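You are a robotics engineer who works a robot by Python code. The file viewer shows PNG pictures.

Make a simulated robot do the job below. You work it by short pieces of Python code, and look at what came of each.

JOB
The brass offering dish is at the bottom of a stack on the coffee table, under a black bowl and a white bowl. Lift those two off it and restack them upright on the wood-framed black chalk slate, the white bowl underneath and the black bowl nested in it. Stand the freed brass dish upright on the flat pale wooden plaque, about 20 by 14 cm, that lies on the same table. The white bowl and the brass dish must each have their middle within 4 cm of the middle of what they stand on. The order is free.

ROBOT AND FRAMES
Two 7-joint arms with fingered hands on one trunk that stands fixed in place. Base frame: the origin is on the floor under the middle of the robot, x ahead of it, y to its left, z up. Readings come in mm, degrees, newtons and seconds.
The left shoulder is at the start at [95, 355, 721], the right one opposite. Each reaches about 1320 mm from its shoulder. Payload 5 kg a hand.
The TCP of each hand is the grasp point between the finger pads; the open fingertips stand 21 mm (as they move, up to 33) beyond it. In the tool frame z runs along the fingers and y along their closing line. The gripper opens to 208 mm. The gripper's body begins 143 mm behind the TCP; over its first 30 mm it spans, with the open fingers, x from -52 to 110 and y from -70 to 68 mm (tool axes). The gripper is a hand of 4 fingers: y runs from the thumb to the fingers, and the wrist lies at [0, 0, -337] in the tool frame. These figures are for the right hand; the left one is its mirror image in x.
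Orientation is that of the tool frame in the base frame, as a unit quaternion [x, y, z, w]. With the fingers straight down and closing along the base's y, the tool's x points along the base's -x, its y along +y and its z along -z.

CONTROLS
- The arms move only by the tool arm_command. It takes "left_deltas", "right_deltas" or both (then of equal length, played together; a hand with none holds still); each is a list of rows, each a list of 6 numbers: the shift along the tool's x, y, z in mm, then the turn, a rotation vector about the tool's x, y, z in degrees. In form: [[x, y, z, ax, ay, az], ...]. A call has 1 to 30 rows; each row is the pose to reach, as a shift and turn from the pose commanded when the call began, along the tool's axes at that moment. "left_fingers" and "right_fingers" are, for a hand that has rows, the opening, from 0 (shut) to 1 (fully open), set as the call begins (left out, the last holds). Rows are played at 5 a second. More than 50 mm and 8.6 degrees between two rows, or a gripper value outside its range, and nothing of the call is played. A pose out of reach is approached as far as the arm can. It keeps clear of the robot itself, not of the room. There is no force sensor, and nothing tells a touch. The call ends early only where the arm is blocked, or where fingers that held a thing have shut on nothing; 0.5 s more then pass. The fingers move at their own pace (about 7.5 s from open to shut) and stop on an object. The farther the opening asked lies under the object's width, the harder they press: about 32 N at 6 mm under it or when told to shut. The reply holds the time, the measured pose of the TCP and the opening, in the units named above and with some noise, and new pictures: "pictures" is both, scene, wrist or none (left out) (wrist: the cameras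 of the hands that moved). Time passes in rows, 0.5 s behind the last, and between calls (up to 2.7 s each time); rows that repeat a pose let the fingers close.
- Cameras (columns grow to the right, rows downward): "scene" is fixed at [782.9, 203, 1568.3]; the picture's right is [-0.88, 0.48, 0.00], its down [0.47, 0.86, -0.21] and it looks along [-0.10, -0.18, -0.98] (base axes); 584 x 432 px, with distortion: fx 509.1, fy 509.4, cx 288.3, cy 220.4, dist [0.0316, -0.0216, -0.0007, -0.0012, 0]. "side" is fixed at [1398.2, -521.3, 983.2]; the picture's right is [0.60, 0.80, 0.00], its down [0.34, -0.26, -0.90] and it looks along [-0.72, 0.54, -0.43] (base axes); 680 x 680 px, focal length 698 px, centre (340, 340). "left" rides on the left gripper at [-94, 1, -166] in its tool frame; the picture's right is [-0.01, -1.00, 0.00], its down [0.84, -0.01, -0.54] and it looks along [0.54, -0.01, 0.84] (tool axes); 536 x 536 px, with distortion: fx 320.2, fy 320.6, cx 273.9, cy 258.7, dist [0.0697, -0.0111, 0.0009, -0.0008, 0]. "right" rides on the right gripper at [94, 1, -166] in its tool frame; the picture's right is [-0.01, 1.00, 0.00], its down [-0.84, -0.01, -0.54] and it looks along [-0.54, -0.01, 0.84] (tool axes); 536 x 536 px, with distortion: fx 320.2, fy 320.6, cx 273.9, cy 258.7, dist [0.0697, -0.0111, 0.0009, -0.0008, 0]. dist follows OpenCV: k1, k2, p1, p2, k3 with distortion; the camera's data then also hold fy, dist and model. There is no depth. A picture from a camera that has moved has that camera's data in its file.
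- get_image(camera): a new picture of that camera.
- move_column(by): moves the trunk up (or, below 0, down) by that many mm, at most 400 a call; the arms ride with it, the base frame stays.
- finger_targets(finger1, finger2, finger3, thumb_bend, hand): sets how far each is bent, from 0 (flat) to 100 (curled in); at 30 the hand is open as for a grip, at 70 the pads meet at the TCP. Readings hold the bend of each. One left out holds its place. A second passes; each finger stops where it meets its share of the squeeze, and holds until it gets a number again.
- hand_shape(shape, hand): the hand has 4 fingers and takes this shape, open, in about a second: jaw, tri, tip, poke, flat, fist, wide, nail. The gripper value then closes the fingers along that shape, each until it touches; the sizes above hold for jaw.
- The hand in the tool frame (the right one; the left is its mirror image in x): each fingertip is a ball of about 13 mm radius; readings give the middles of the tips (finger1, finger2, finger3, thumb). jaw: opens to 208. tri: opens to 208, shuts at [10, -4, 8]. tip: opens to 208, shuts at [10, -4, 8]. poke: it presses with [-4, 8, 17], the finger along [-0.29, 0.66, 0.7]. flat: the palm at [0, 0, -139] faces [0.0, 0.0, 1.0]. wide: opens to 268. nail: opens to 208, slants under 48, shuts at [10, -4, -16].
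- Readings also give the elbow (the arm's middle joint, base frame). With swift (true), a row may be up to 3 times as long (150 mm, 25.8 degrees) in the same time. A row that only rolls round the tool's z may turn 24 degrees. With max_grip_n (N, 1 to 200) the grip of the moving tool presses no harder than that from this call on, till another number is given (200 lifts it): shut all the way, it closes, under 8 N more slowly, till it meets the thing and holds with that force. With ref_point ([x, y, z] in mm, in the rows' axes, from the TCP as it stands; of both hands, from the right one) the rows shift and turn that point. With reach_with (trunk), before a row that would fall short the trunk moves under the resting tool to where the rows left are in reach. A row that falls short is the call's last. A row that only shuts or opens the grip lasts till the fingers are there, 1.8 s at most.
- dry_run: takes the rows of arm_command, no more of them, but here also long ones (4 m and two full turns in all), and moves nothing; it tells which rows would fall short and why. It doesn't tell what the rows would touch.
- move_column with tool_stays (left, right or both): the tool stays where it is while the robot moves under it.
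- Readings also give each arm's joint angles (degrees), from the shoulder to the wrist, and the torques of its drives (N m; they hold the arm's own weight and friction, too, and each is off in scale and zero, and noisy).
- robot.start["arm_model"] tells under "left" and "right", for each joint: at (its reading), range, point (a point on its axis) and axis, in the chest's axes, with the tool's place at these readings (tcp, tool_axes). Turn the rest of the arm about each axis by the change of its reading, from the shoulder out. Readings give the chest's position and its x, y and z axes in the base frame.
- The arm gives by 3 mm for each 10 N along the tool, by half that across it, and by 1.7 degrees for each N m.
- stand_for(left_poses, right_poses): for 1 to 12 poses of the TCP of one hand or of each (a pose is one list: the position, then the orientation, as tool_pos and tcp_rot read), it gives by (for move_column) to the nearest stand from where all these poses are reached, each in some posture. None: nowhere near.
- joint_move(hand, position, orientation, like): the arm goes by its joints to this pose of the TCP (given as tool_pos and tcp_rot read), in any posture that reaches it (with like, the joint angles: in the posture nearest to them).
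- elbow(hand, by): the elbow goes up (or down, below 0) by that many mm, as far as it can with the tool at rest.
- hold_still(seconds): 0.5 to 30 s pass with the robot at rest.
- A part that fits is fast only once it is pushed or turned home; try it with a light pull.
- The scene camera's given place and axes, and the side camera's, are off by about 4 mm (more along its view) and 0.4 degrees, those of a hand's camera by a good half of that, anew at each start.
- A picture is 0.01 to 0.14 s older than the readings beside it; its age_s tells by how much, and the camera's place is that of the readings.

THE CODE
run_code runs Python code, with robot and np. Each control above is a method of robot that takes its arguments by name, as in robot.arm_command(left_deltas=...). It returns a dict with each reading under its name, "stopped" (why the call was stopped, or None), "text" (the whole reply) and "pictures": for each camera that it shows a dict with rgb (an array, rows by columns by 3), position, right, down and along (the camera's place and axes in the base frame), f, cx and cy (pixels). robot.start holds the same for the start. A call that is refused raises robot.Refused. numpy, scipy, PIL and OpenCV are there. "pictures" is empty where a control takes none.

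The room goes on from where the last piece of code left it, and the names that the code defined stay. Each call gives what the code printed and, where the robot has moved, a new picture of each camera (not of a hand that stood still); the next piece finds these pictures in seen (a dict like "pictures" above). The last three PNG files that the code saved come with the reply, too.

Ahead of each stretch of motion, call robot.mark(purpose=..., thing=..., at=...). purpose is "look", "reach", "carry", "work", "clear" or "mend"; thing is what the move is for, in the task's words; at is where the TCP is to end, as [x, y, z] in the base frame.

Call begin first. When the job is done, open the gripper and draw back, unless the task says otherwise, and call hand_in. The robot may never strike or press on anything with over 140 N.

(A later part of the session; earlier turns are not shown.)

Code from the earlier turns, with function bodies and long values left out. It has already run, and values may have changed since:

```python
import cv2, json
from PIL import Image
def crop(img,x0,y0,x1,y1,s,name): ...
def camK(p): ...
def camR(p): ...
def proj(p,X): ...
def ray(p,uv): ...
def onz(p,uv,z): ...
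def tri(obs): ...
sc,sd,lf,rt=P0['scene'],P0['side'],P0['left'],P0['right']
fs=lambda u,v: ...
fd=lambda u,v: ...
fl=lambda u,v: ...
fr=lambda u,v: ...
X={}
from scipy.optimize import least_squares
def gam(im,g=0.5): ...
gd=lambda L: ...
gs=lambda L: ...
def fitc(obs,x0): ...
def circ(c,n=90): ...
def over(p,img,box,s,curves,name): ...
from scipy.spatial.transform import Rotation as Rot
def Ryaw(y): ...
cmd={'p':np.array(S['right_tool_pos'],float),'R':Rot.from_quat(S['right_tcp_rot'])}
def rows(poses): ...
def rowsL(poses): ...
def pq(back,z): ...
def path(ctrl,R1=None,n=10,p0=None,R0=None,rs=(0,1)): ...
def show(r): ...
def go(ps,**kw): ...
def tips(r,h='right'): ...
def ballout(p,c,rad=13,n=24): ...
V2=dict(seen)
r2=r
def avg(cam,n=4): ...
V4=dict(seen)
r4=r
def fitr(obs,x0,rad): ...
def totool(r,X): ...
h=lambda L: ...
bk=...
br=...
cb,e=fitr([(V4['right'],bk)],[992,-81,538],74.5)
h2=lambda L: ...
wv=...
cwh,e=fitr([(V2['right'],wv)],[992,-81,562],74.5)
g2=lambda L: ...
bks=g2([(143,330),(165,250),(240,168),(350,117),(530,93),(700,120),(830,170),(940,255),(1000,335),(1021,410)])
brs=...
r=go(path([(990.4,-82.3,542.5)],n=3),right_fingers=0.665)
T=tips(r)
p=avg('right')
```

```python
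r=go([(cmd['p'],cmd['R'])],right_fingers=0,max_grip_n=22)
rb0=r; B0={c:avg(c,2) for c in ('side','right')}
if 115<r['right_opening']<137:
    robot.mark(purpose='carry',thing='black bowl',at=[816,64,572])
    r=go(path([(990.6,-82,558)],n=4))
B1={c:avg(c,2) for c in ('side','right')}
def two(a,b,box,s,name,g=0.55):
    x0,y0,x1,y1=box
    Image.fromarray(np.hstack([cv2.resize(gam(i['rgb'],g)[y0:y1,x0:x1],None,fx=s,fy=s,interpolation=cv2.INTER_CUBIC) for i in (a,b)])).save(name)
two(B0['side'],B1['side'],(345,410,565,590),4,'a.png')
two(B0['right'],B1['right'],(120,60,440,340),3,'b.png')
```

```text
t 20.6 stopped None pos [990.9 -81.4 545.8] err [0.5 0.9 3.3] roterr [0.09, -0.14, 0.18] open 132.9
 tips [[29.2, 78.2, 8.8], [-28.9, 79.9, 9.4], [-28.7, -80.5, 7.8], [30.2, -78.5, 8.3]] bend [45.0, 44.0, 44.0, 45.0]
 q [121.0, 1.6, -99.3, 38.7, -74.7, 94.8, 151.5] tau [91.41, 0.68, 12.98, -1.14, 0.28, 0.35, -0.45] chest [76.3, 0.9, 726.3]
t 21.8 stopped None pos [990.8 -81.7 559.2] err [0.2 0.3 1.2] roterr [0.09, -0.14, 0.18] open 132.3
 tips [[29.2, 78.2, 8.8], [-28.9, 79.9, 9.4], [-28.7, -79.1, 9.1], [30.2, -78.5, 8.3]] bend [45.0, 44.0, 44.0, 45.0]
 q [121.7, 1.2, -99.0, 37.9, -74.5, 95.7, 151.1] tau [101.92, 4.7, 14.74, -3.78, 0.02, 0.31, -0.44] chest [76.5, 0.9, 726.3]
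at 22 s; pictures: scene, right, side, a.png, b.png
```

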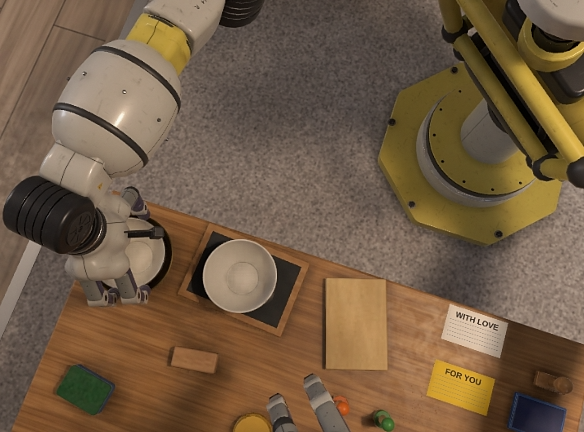

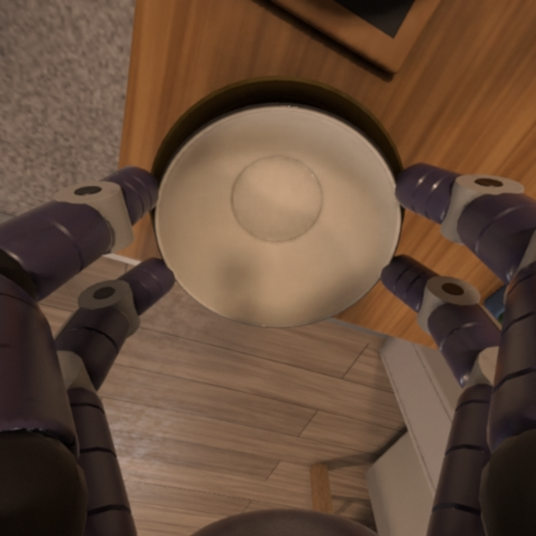

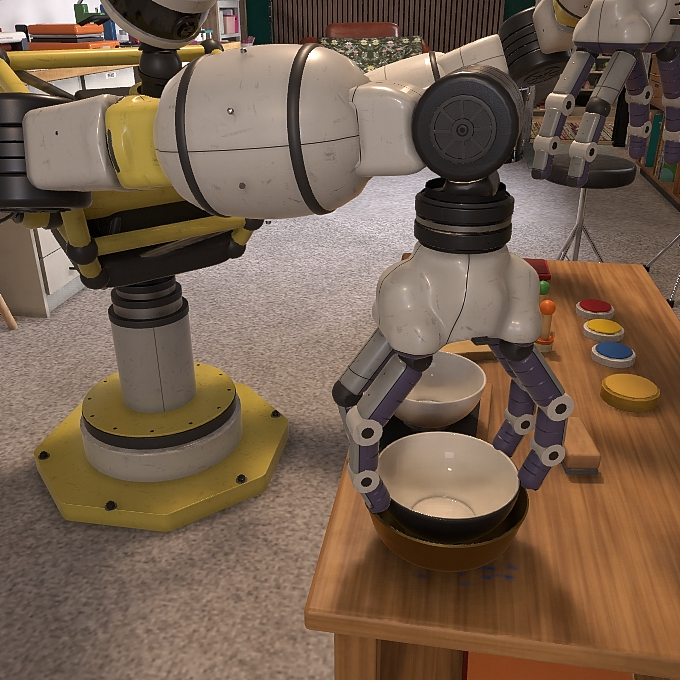

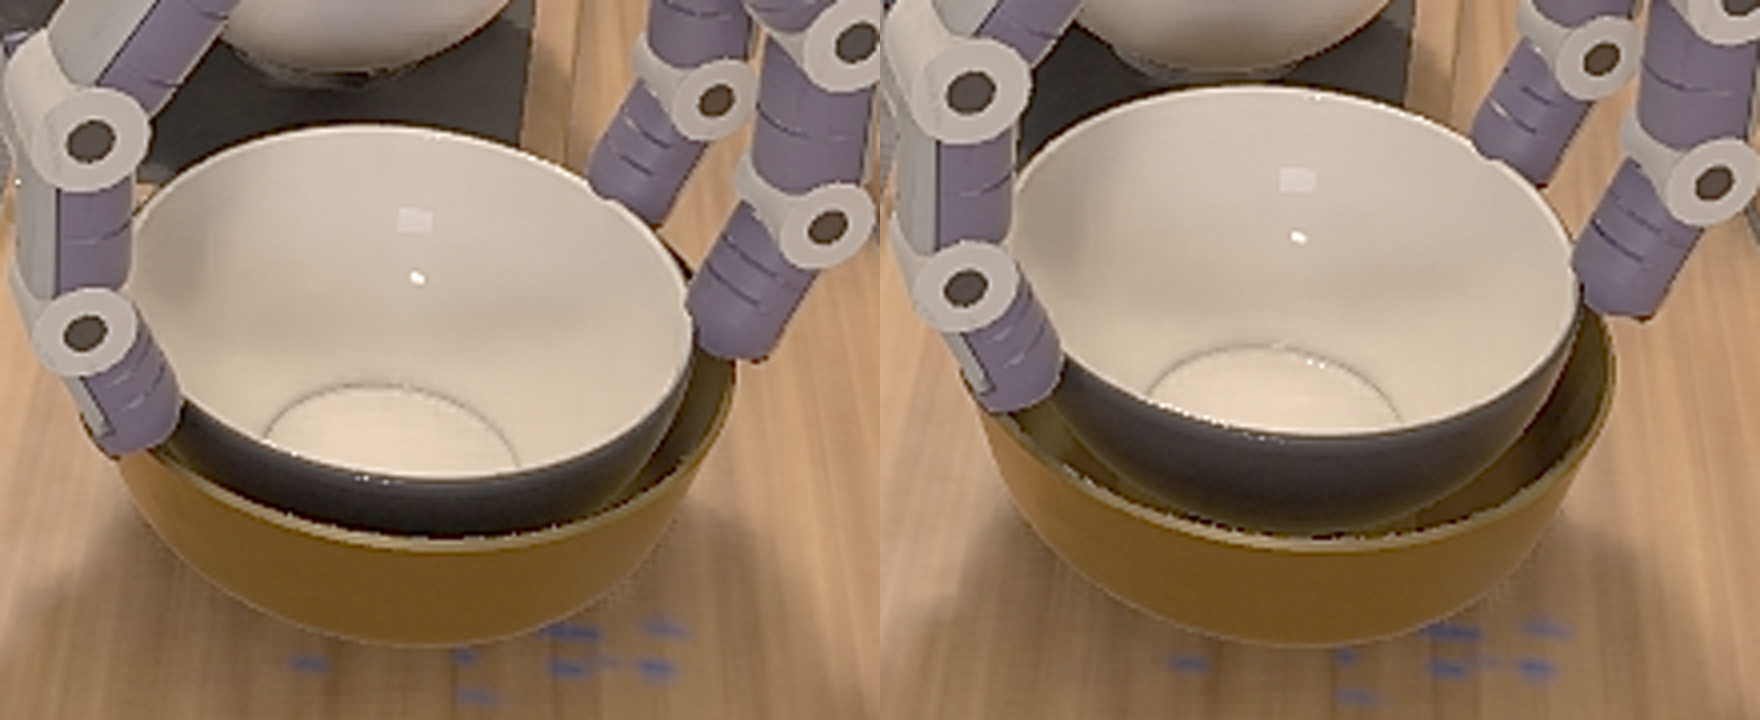

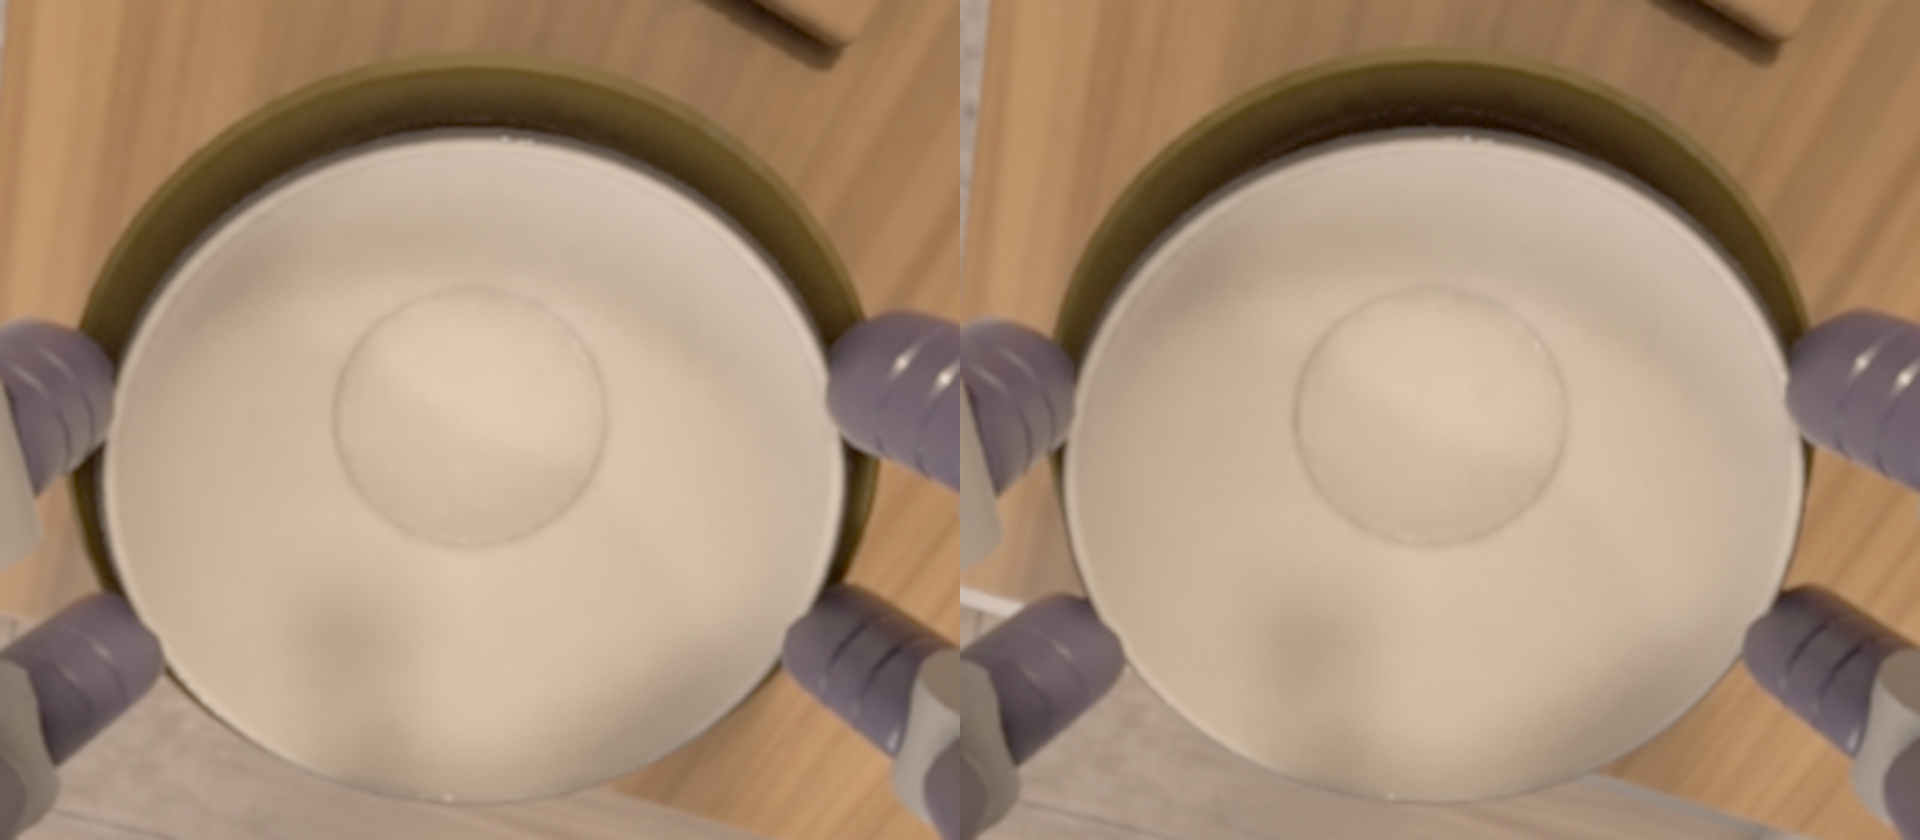

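```python
from scipy.ndimage import map_coordinates, gaussian_filter
def rimfit(p,c=(277,215),a=121,b=110):
    im=gaussian_filter(np.asarray(p['rgb'],float)[...,2],0.8);out=[]
    for ang in (0,60,75,180,225,250,290,315):
        t=np.radians(ang);s=np.linspace(0.93,1.07,281)
        x=c[0]+a*s*np.cos(t);y=c[1]+b*s*np.sin(t)
        v=map_coordinates(im,[y,x],order=3);k=np.argmin(np.diff(v));out.append(np.hypot(x[k]-c[0],y[k]-c[1]))
    return np.array(out)
B2=avg('right',2)
e0,e1,e2=rimfit(B0['right']),rimfit(B1['right']),rimfit(B2)
print(np.round(e1-e0,2).tolist(),np.round(e2-e1,2).tolist())
if abs((e2-e0).mean())<0.4:
    g=cmd['p'].copy();tgt=np.array([815,62.4,579])
    ps=path([(g[0],g[1],595),(g[0],g[1],632),(950,-48,640),(850,34,642),(tgt[0],tgt[1],640),(tgt[0],tgt[1],610),tgt],Ryaw(-10),n=20,rs=(0.22,0.82))
    for p_,R_ in ps: print(p_)
    print(robot.dry_run(right_deltas=rows(ps))['text'])
    robot.mark(purpose='carry',thing='black bowl',at=[816,64,573])
    r=go(ps)
    B3={c:avg(c,2) for c in ('side','right')}
    print(np.round(rimfit(B3['right'])-e0,2).tolist())
    crop(gam(B3['side']['rgb'],0.6),345,300,525,450,6,'a.png')
```

```text
[0.06, -0.17, -0.17, -0.18, -0.06, -0.06, 0.0, 0.12] [-0.06, 0.0, 0.0, 0.0, -0.06, 0.11, 0.06, 0.0]
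[990.6 -82.  560.1]
[990.6 -82.  566.3]
[990.6 -82.  576.5]
[990.3 -81.8 590.4]
[989.  -80.7 607.6]
[982.7 -75.4 625.7]
[967.1 -62.4 635.2]
[948.4 -46.8 638.3]
[928.4 -30.4 639.7]
[907.9 -13.5 640.6]
[887.4   3.3 641.1]
[867.4  19.7 641.3]
[848.3  35.3 641.2]
[830.8  49.5 639.2]
[818.3  59.7 628.2]
[815.5  62.  611.4]
[815.1  62.3 597.5]
[815.   62.4 587.3]
[815.   62.4 581.1]
[815.   62.4 579. ]
every row is in reach
right fingertips at the last pose, as now bent (base frame): [[799.0, 145.0, 571.0], [857.0, 137.0, 571.0], [829.0, -20.0, 571.0], [772.0, -8.0, 572.0]]
t 26.2 stopped None pos [815.1  63.2 580.5] err [0.1 0.8 1.5] roterr [0.09, -0.24, 0.13] open 132.3
 tips [[29.2, 78.2, 8.8], [-28.9, 79.9, 9.4], [-28.7, -79.1, 9.1], [30.2, -78.5, 8.3]] bend [45.0, 44.0, 44.0, 45.0]
 q [126.5, 3.0, -95.7, 68.0, -70.9, 92.8, 164.4] tau [86.46, 9.66, 23.48, -7.29, 0.33, 0.51, -0.32] chest [76.3, 0.9, 726.7]
[-0.42, -0.23, -0.17, -0.06, -0.17, 0.11, 0.33, 0.12]
at 26 s; pictures: scene, right, side, a.png
```

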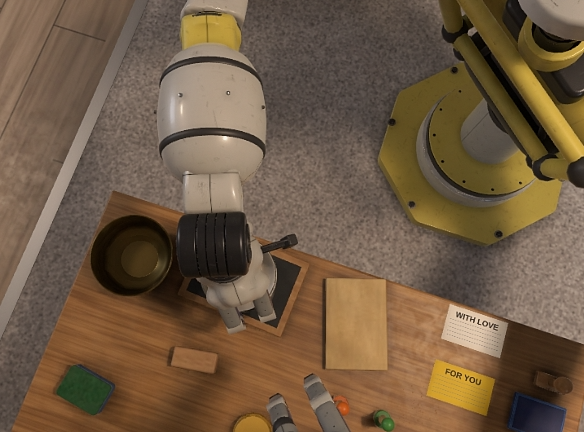

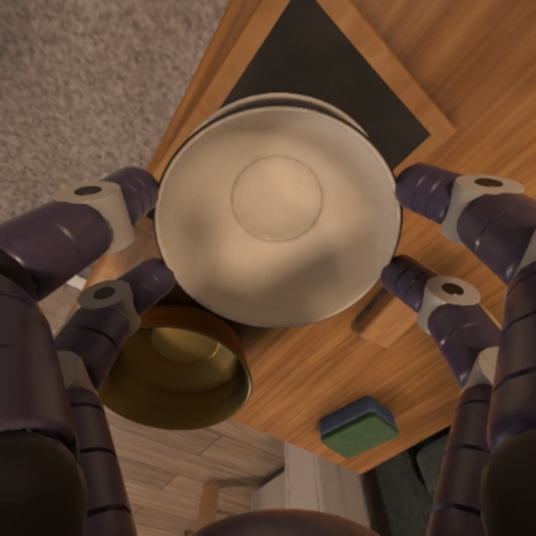

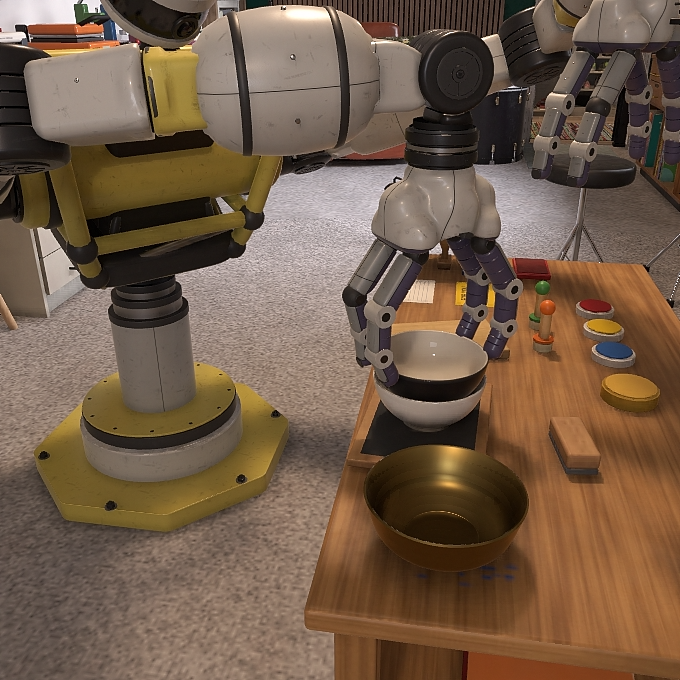

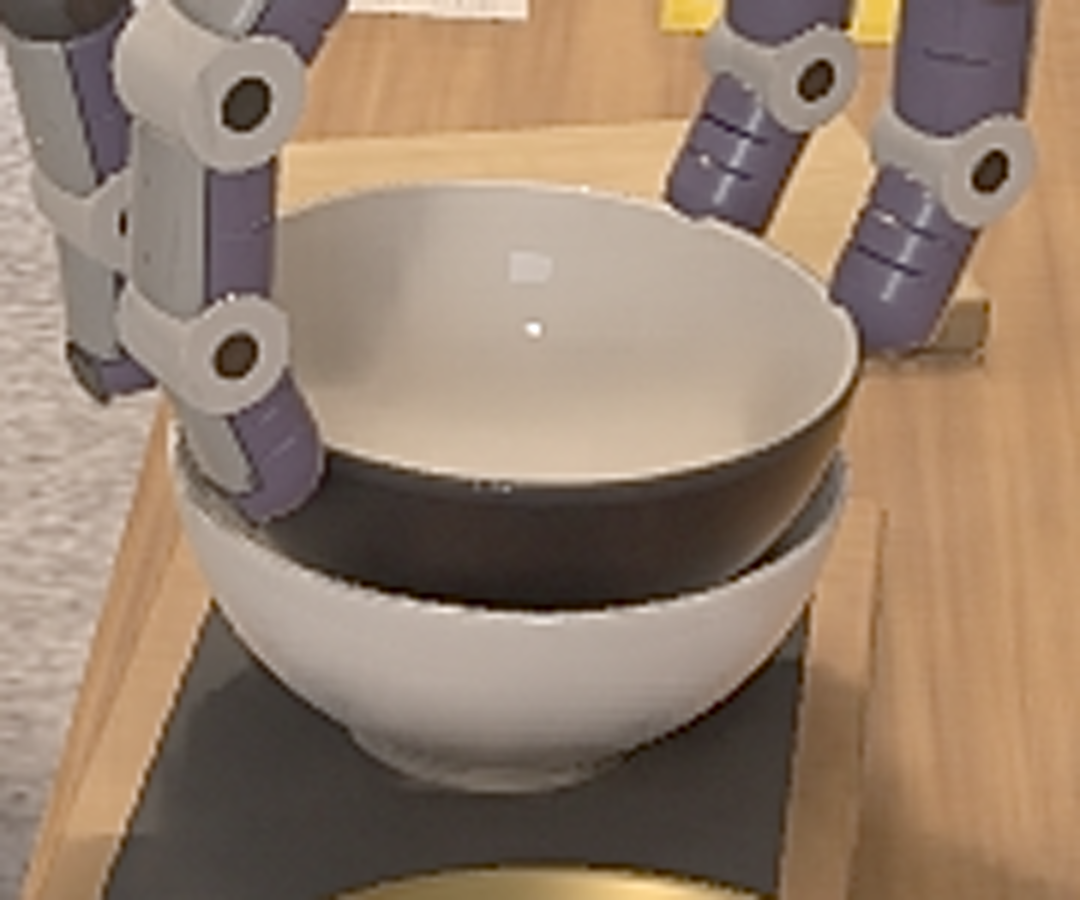

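```python
robot.mark(purpose='carry',thing='black bowl',at=[815,63,572])
r=go(path([(815.3,62.6,570.5)],n=4))
p=avg('side',2);crop(gam(p['rgb'],0.6),345,300,525,450,6,'a.png')
crop(gam(p['rgb'],0.5),350,430,540,585,6,'b.png')
```

```text
t 27.4 stopped None pos [815.4  63.7 573.9] err [0.1 1.1 3.4] roterr [0.1, -0.12, 0.13] open 132.2
 tips [[29.2, 78.2, 8.8], [-28.9, 79.9, 9.4], [-29.3, -80.3, 8.5], [30.2, -78.5, 8.3]] bend [45.0, 44.0, 44.0, 45.0]
 q [126.1, 3.1, -95.9, 68.3, -71.2, 92.3, 164.5] tau [83.07, 8.29, 22.24, -7.37, -0.07, 0.02, -0.45] chest [76.2, 0.9, 726.8]
at 27 s; pictures: scene, right, side, a.png, b.png
```

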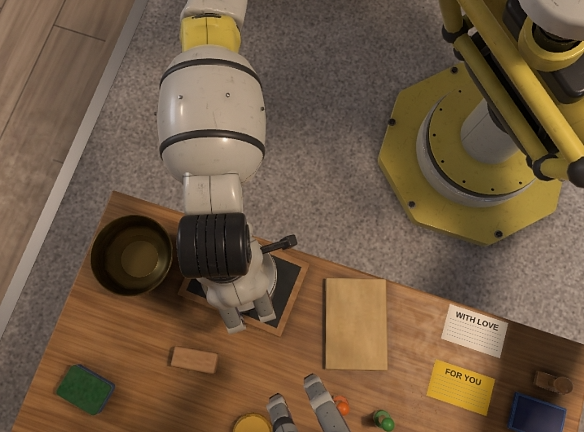

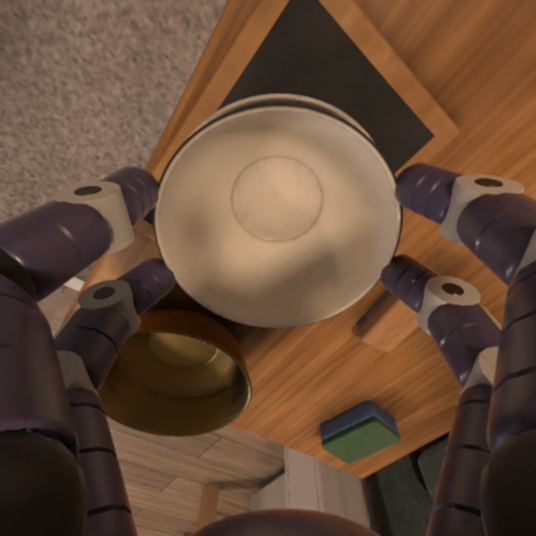

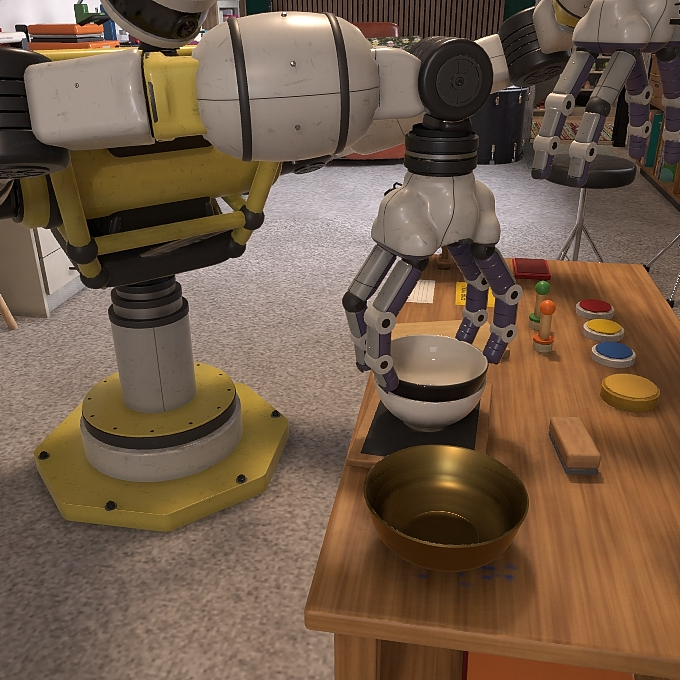

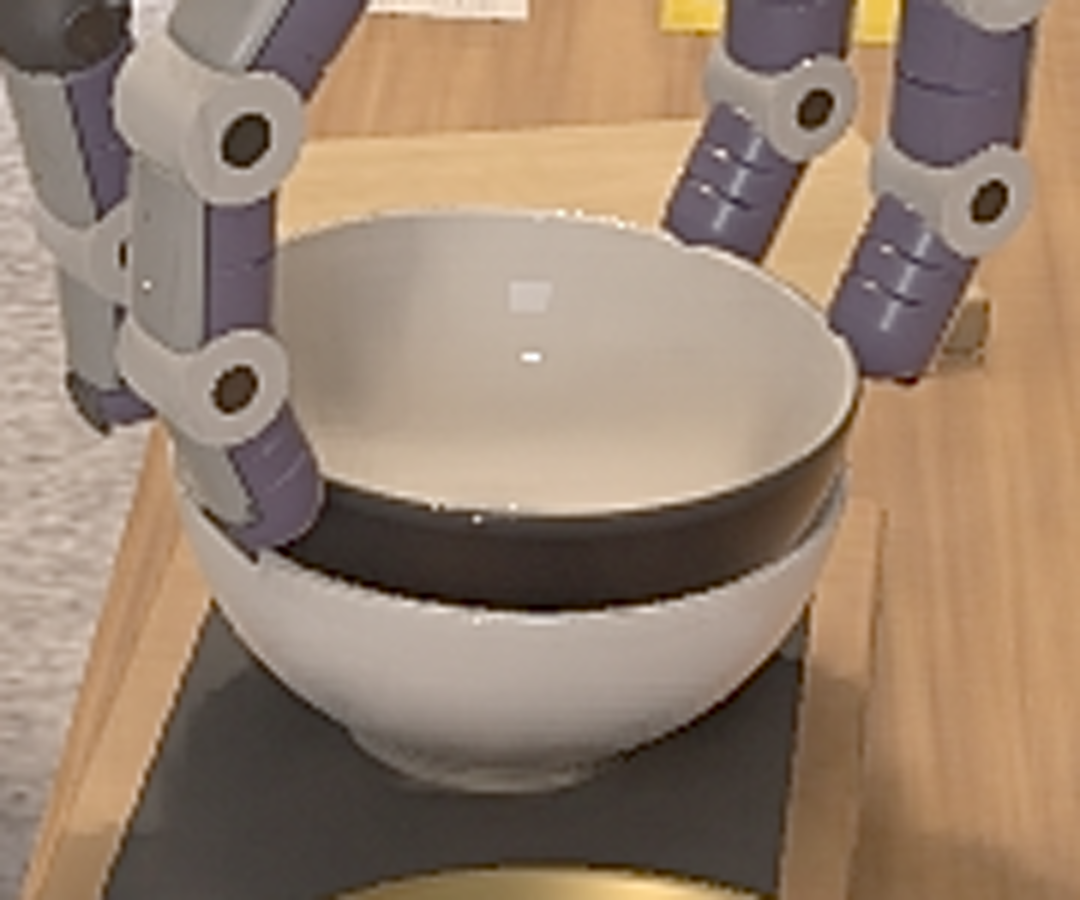

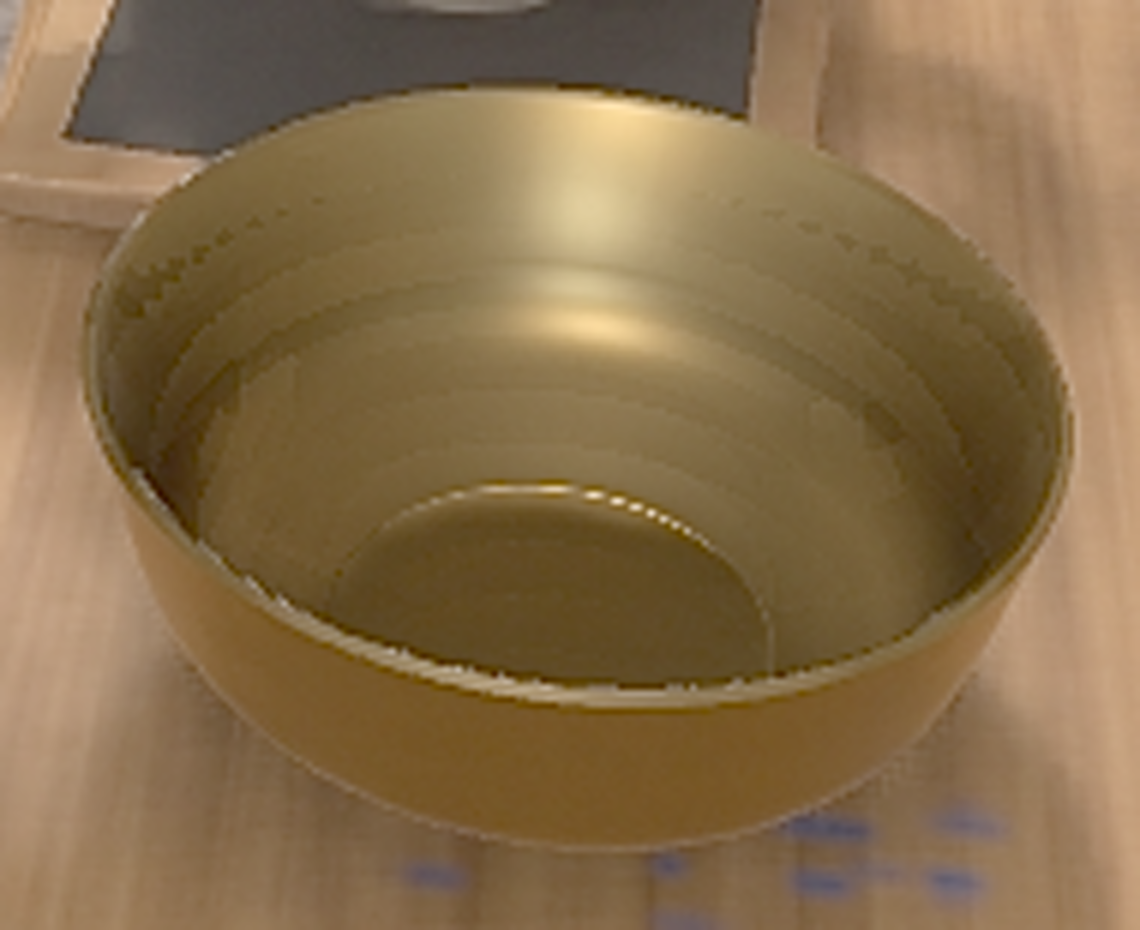

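```python
robot.mark(purpose='clear',thing='black bowl',at=[815,63,610])
r=go([(cmd['p'],cmd['R'])],right_fingers=0.75)
if r['right_opening']>146:
    robot.mark(purpose='reach',thing='brass offering dish',at=[991,-81,522])
    g=cmd['p'].copy();tgt=np.array([991.8,-82,521.5])
    ps=path([(g[0],g[1],598),(g[0],g[1],622),(860,26,624),(960,-56,610),(tgt[0],tgt[1],595),(tgt[0],tgt[1],560),tgt],Ryaw(-10),n=16)
    for p_,R_ in ps: print(p_)
    t=robot.dry_run(right_deltas=rows(ps))['text'];print(t)
    if t.startswith('every'):
        r=go(ps,right_fingers=0.88)
```

```text
t 28.5 stopped None pos [815.8  63.8 571.1] err [0.5 1.2 0.6] roterr [0.09, -0.24, 0.13] open 153.2
 tips [[28.0, 90.7, 8.6], [-28.4, 91.1, 9.9], [-28.5, -90.7, 8.8], [30.3, -90.9, 8.7]] bend [40.0, 40.0, 40.0, 41.0]
 q [126.0, 3.1, -96.0, 68.4, -71.3, 92.2, 164.6] tau [83.63, 10.16, 21.3, -7.45, 0.14, 0.71, -0.43] chest [76.3, 0.9, 726.6]
[815.3  62.6 573.7]
[815.3  62.6 583.3]
[816.   62.1 598.8]
[823.1  56.2 616.6]
[842.2  40.6 622.1]
[864.6  22.2 621.7]
[889.    2.3 619.3]
[914.2 -18.4 616. ]
[939.3 -39.  611.7]
[963.3 -58.7 606. ]
[983.4 -75.2 593.8]
[990.7 -81.1 570.7]
[991.7 -81.9 549.8]
[991.8 -82.  534.3]
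[991.8 -82.  524.7]
[991.8 -82.  521.5]
every row is in reach
right fingertips at the last pose, as now bent (base frame): [[979.0, 14.0, 514.0], [1036.0, 4.0, 514.0], [1005.0, -175.0, 513.0], [947.0, -165.0, 513.0]]
t 32.1 stopped None pos [992.3 -80.9 520.6] err [ 0.5  1.1 -0.9] roterr [0.09, -0.24, 0.13] open 183.5
 tips [[28.4, 103.3, 9.0], [-28.8, 103.4, 8.0], [-28.4, -103.6, 8.0], [30.5, -104.6, 8.4]] bend [35.0, 35.0, 35.0, 35.0]
 q [119.4, 2.0, -98.8, 39.8, -76.2, 93.7, 137.2] tau [97.94, 2.65, 15.3, -3.79, -0.01, -0.06, -0.66] chest [76.3, 0.9, 726.7]
at 32 s; pictures: scene, right, side
```

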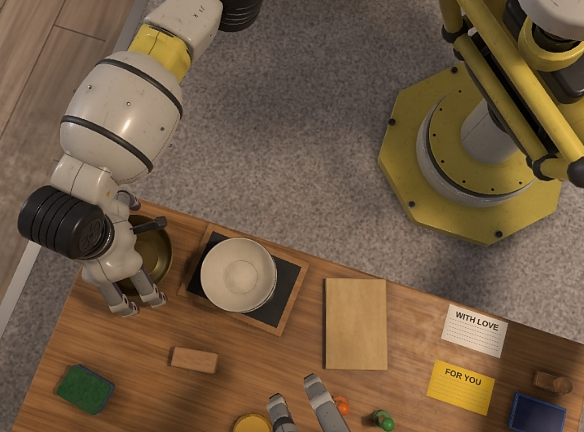

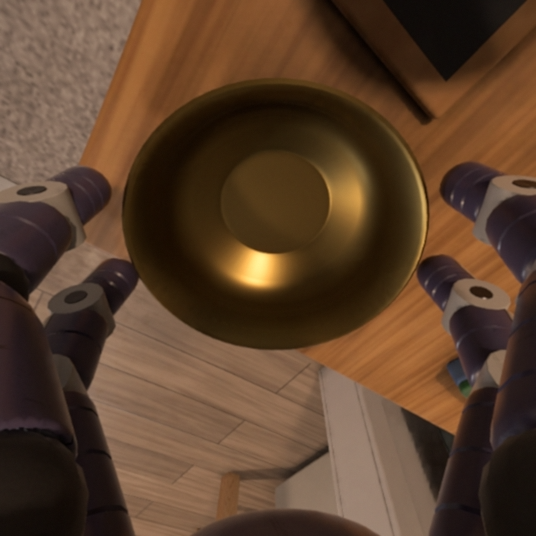

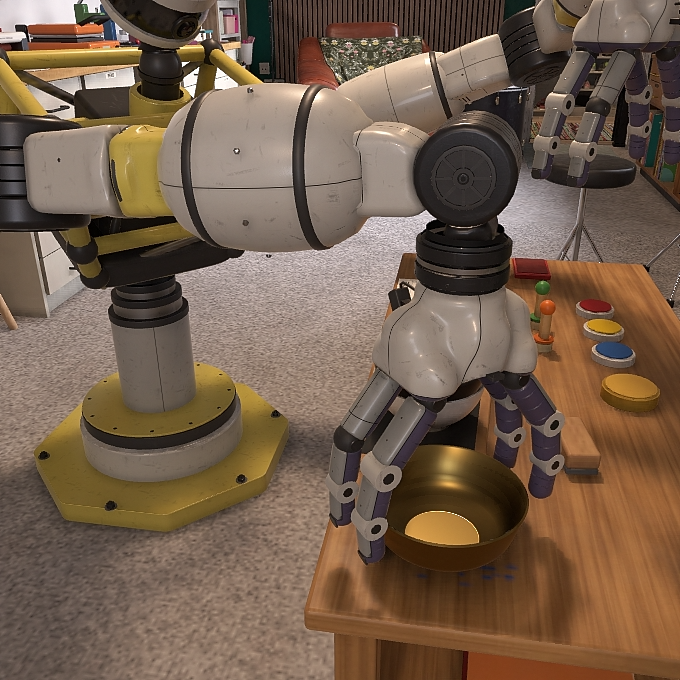

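```python
r=go([(cmd['p'],cmd['R'])],right_fingers=0,max_grip_n=28)
rg=r
print('orange',tri([(sd,(547.5,307)),(lf,(289,184.5))]),'green',tri([(sd,(542,288)),(lf,(241.5,225))]))
# plaque thickness from side camera
for k,uv in (('plA',fd(335,331)),('plD',fd(896,293))):
    zs=np.linspace(450,475,251);e=[abs(proj(sd,[X[k][0],X[k][1],z])[0][1]-uv[1]) for z in zs];print(k,X[k][2]-zs[np.argmin(e)])
g=cmd['p'].copy()
tgt=np.array(pq(4,548))
ctrl=[(g[0],g[1],570),(g[0],g[1],630),(940,-40,655),(815,65,658),pq(130,645),pq(45,605),pq(6,570),tgt]
psB=path(ctrl,Ryaw(25),n=24,rs=(0.15,0.9))
prof=np.array([(0,-61),(38,-61),(55,-47),(70,-32),(80,-14),(85,7)])
from scipy.spatial import cKDTree
def rev(prof,c):
    pr=np.c_[np.interp(np.linspace(0,len(prof)-1,30),range(len(prof)),prof[:,0]),np.interp(np.linspace(0,len(prof)-1,30),range(len(prof)),prof[:,1])]
    return np.vstack([circ([c[0],c[1],c[2]+z,rr],72) for rr,z in pr])
tree=cKDTree(rev(np.array([(35,0),(60,25),(75,68),(75,93)]),(816,64,473)))
for p_,R_ in psB:
    print(p_,round(tree.query(rev(prof,p_))[0].min()),round(tree.query(R_.apply(np.array(r['right_fingertips']))+p_)[0].min()-13))
print(robot.dry_run(right_deltas=rows(psB+[(pq(4,535),Ryaw(25)),(pq(4,555),Ryaw(25)),(pq(8,570),Ryaw(25)),(pq(20,590),Ryaw(25)),(pq(50,625),Ryaw(25)),(pq(100,660),Ryaw(25))]))['text'])
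```

```text
t 34.9 stopped None pos [992.3 -80.9 520.2] err [ 0.5  1.1 -1.3] roterr [0.1, -0.12, 0.13] open 146.0
 tips [[28.6, 84.6, 8.6], [-29.2, 84.2, 8.8], [-28.8, -84.1, 9.1], [30.6, -86.0, 9.2]] bend [43.0, 42.0, 42.0, 42.0]
 q [119.4, 2.0, -98.8, 39.8, -76.2, 93.7, 137.2] tau [100.58, 1.59, 14.35, -4.89, 0.01, 0.33, -0.68] chest [76.4, 0.9, 726.6]
orange (array([761.4, 385.7, 539. ]), [np.float64(0.9338140390299522), np.float64(0.9338140390296816)]) green (array([699.4, 451.1, 537.4]), [np.float64(1.539329751892968), np.float64(1.5393297518931774)])
plA 15.099436442741819
plD 14.655335403539027
[991.8 -82.  524.1] 70 88
[991.8 -82.  532. ] 69 86
[991.8 -82.  544.9] 69 84
[991.5 -81.8 562.8] 68 84
[990.4 -80.9 585.1] 71 83
[986.1 -77.4 611. ] 73 85
[972.  -65.9 634.6] 69 80
[948.1 -46.3 646.9] 54 69
[920.6 -23.5 652.4] 34 65
[891.5   1.  655. ] 28 71
[861.7  27.  656. ] 29 69
[832.1  54.2 655.7] 34 68
[803.7  82.5 654.1] 31 66
[777.1 111.5 650.7] 24 63
[752.4 140.1 645. ] 18 57
[730.  167.  636.5] 21 50
[709.8 191.2 624.9] 34 37
[692.4 212.  611.5] 48 34
[678.  229.2 597.3] 63 43
[666.9 242.6 583.3] 76 57
[659.4 251.4 569.7] 85 68
[655.7 255.9 558.2] 90 74
[654.5 257.4 550.6] 92 75
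[654.2 257.7 548. ] 92 76
every row is in reach
right fingertips at the last pose, as now bent (base frame): [[653.0, 248.0, 652.0], [706.0, 273.0, 652.0], [777.0, 121.0, 652.0], [724.0, 94.0, 652.0]]
at 35 s; pictures: scene, right, side
```

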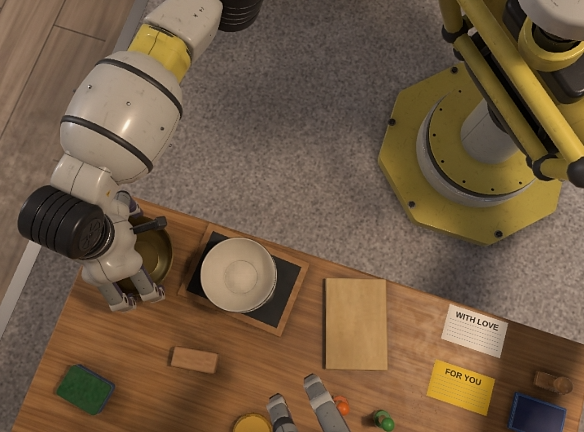

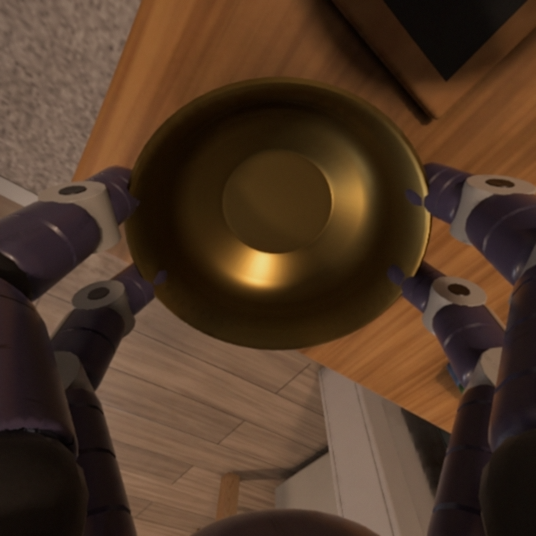

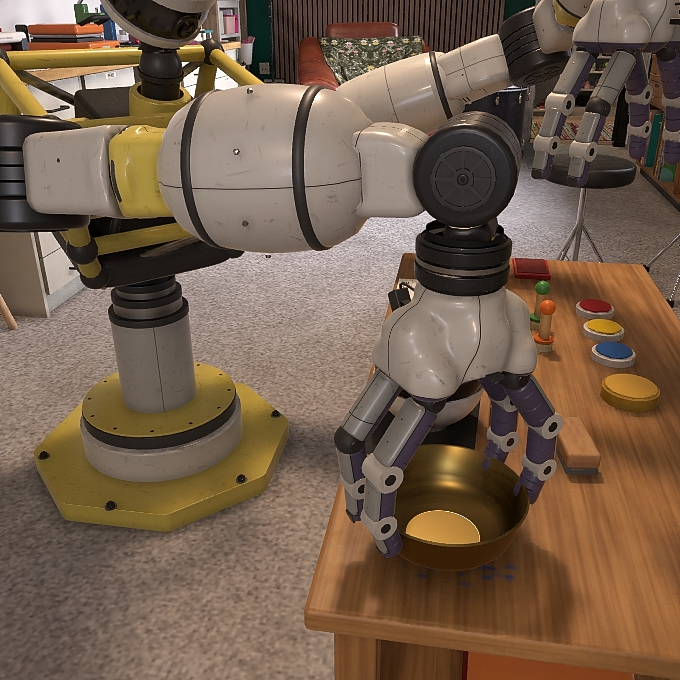

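```python
tgt=np.array(pq(3,545))
ctrl=[(g[0],g[1],570),(g[0],g[1],630),(940,-40,656),(815,65,664),pq(128,656),pq(45,610),pq(5,568),tgt]
psB=path(ctrl,Ryaw(25),n=25,rs=(0.15,0.9))
print(min(tree.query(rev(prof,p_))[0].min() for p_,R_ in psB))
t=robot.dry_run(right_deltas=rows(psB))['text'];print(t)
if t.startswith('every'):
    robot.mark(purpose='carry',thing='brass offering dish',at=[653,259,536])
    r=go(psB)
    print(r['text'])
    p=avg('side',2);crop(gam(p['rgb'],0.6),360,250,540,400,6,'a.png')
```

```text
24.370402406921944
every row is in reach
right fingertips at the last pose, as now bent (base frame): [[591.0, 323.0, 537.0], [644.0, 348.0, 537.0], [715.0, 195.0, 537.0], [662.0, 169.0, 537.0]]
t 40.4 stopped None pos [652.3 259.2 546.1] err [-1.3  0.8  1.1] roterr [0.25, -0.06, 0.07] open 145.4
 tips [[28.6, 84.6, 8.6], [-29.2, 84.2, 8.8], [-28.8, -84.1, 9.1], [30.6, -86.0, 9.2]] bend [43.0, 42.0, 42.0, 42.0]
 q [124.5, -12.8, -90.8, 70.5, -73.0, 90.8, 148.4] tau [72.67, 17.2, 23.02, -6.63, 0.27, 0.22, -0.5] chest [75.6, -0.2, 726.5]
t: 40.4
left_tool_pos: [816.4, 407.4, 784.4]
left_tcp_rot: [-0.001, 1.0, -0.001, 0.0]
left_opening: 208.0
left_shape: jaw
left_bend: [30.0, 30.0, 30.0, 30.0]
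left_fingertips: [[-28.9, 117.1, 7.8], [29.4, 116.8, 7.4], [28.6, -116.7, 7.2], [-28.6, -116.9, 7.6]]
left_joint angles: [134.3, 39.1, -86.1, 74.4, -74.3, 115.2, -50.4]
left_joint torques: [55.5, -8.92, 24.85, -3.64, 0.42, -0.81, -0.06]
left_elbow: [469.2, 648.7, 912.8]
right_tool_pos: [652.3, 259.2, 546.1]
right_tcp_rot: [-0.217, 0.976, 0.002, 0.001]
right_opening: 145.4
right_shape: jaw
right_bend: [43.0, 42.0, 42.0, 42.0]
right_fingertips: [[28.6, 84.6, 8.6], [-29.2, 84.2, 8.8], [-28.8, -84.1, 9.1], [30.6, -86.0, 9.2]]
right_joint angles: [124.5, -12.8, -90.8, 70.5, -73.0, 90.8, 148.4]
right_joint torques: [72.67, 17.2, 23.02, -6.63, 0.27, 0.22, -0.5]
right_elbow: [560.6, -207.6, 865.9]
right joints allow a turn about the tool's z of: [10.0, -320.0]
trunk travel left (down, up): [-104.0, 517.0]
chest position: [75.6, -0.2, 726.5]
chest axes: [[0.9535, 0.0, -0.3013], [0.0, 1.0, 0.0], [0.3013, 0.0, 0.9535]]
at 40 s; pictures: scene, right, side, a.png
```

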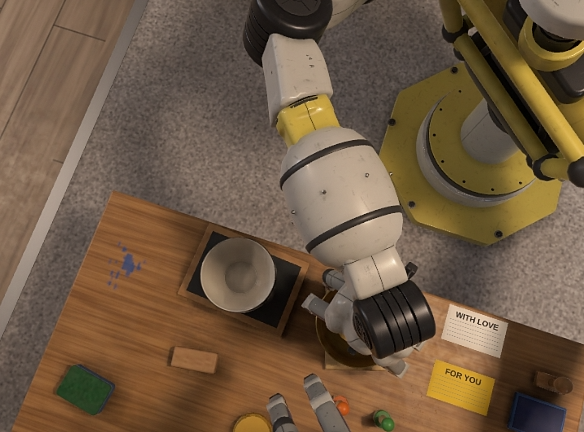

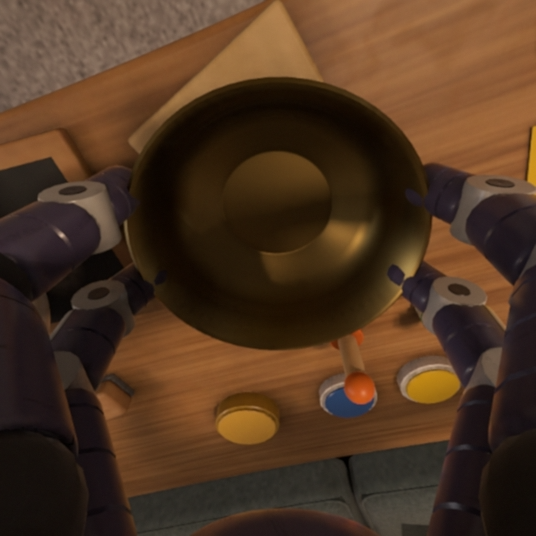

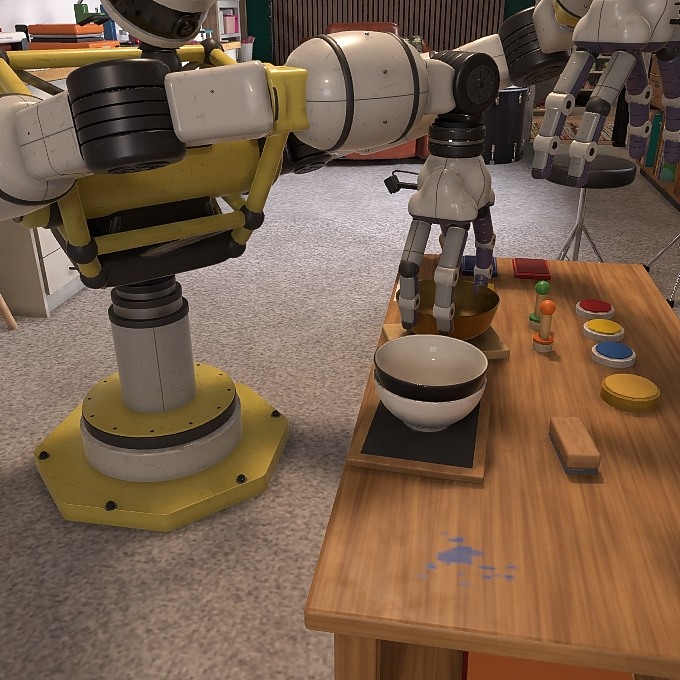

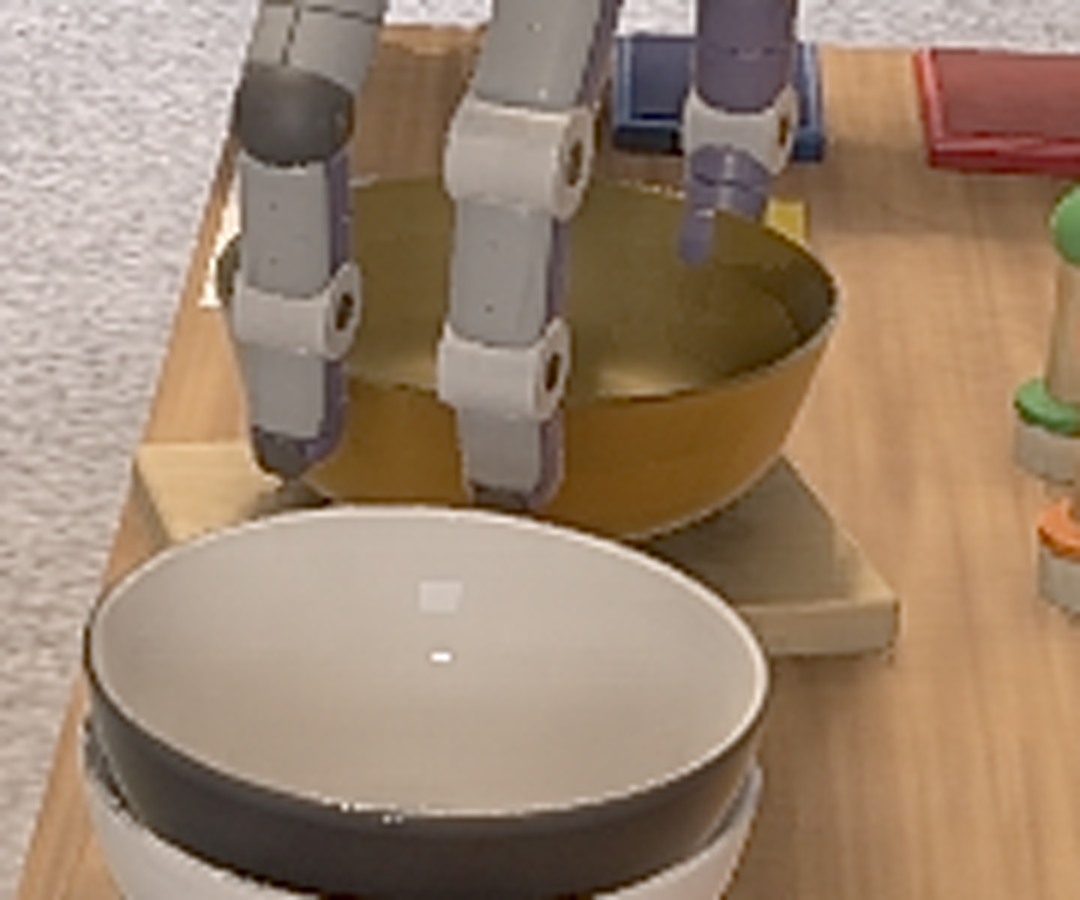

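```python
print(onz(seen['right'],[(129,141),(278,0)],476.5),X['plA'],X['plB'])
robot.mark(purpose='carry',thing='brass offering dish',at=[652,260,535])
r=go(path([(653,259,532)],n=5))
```

```text
[[656.7 151.5 476.5]
 [544.9 214.9 476.5]] [660.3 148.3 477.8] [550.3 211.5 478.6]
t 41.9 stopped None pos [652.5 259.4 538.8] err [-0.5  0.4  6.8] roterr [0.05, -0.22, 0.18] open 144.8
 tips [[28.6, 84.6, 8.6], [-29.2, 84.2, 8.8], [-28.8, -84.1, 9.1], [30.2, -84.6, 9.5]] bend [43.0, 43.0, 43.0, 42.0]
 q [124.1, -13.0, -91.3, 70.5, -73.3, 90.6, 148.4] tau [64.07, 13.43, 17.41, -3.42, -0.22, -0.01, -0.46] chest [75.4, -0.3, 726.6]
at 42 s; pictures: scene, right, side
```

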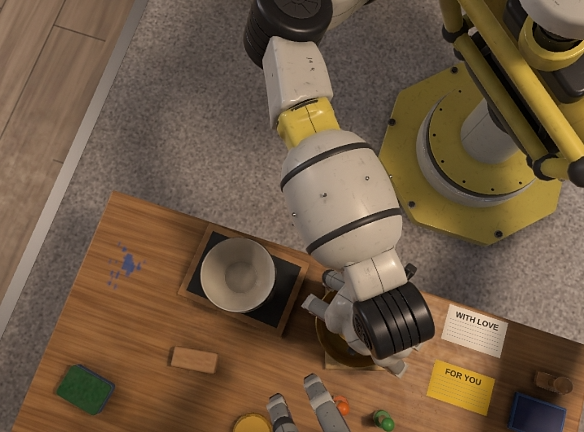

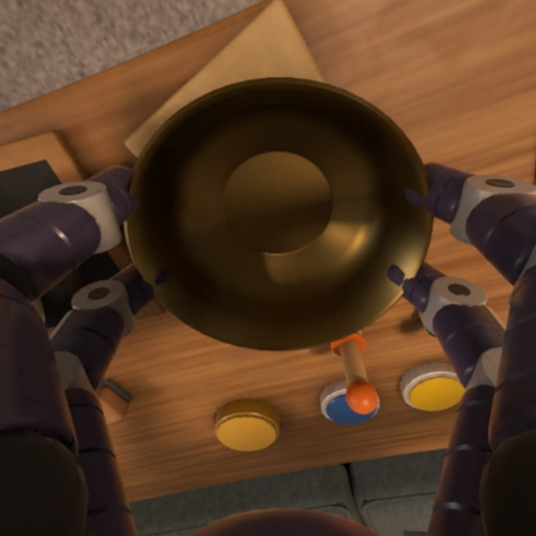

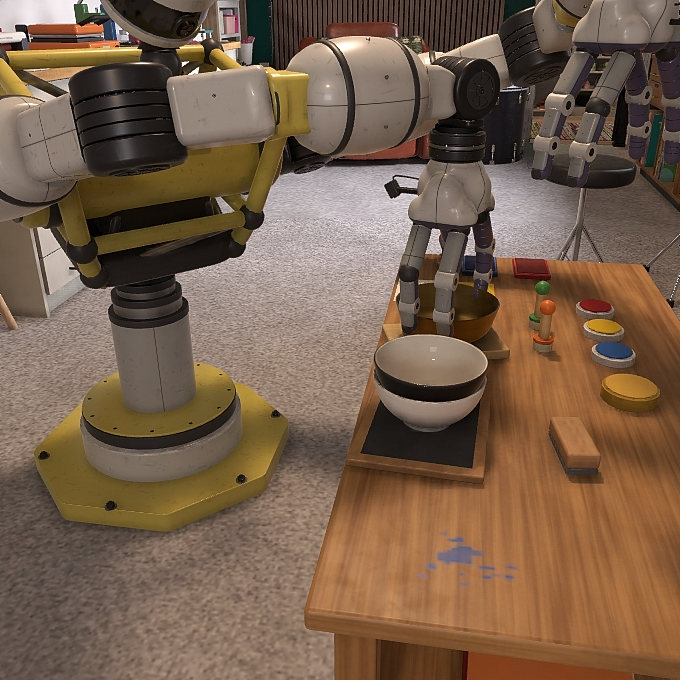

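```python
ctrl=[pq(2,556),pq(5,578),pq(25,610),pq(80,655),(760,90,690),(830,-200,700)]
psR=path(ctrl,Ryaw(0),n=20,rs=(0.25,1))
tD=cKDTree(rev(prof,(652.3,259.3,538.8)))
ft=np.array([[29,110,8],[-29,110,8],[-29,-110,8],[29,-110,8.]])
fine=path(ctrl,Ryaw(0),n=200,rs=(0.25,1))
cD=min(tD.query(R_.apply(ft)+p_)[0].min()-13 for p_,R_ in fine);cS=min(tree.query(R_.apply(ft*[1,117/110,1])+p_)[0].min()-13 for p_,R_ in fine)
t=robot.dry_run(right_deltas=rows(psR))['text'];print(cD,cS,t)
if t.startswith('every') and cD>6 and cS>15:
    robot.mark(purpose='clear',thing='brass offering dish',at=[830,-200,700])
    r=go([(cmd['p'],cmd['R'])],right_fingers=0.94)
    if r['right_opening']>180:
        r=go(psR,right_fingers=1.0)
```

```text
14.735863549396857 34.96190471675542 every row is in reach
right fingertips at the last pose, as now bent (base frame): [[801.0, -115.0, 692.0], [859.0, -115.0, 692.0], [859.0, -283.0, 691.0], [800.0, -284.0, 691.0]]
t 43.2 stopped None pos [652.5 259.9 532.4] err [-0.5  0.9  0.4] roterr [0.3, -0.29, 0.07] open 193.9
 tips [[29.5, 109.3, 7.4], [-28.4, 110.3, 8.2], [-29.3, -110.0, 8.8], [29.2, -111.7, 8.3]] bend [33.0, 32.0, 32.0, 33.0]
 q [123.8, -12.9, -91.5, 71.0, -73.5, 90.1, 148.7] tau [70.91, 14.85, 21.18, -4.71, -0.1, 0.49, -0.3] chest [75.6, -0.2, 726.4]
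t 47.6 stopped None pos [ 830.  -199.5  701.5] err [0.  0.5 1.5] roterr [0.34, -0.23, -0.0] open 207.0
 tips [[29.3, 116.7, 8.2], [-28.7, 116.9, 8.8], [-29.5, -116.8, 8.9], [29.2, -117.0, 7.5]] bend [30.0, 30.0, 30.0, 30.0]
 q [133.6, 25.8, -94.1, 76.9, -68.5, 101.8, 142.6] tau [82.18, -3.07, 24.09, -7.1, -0.31, 0.3, -0.52] chest [76.2, -0.5, 725.8]
at 48 s; pictures: scene, right, side
```

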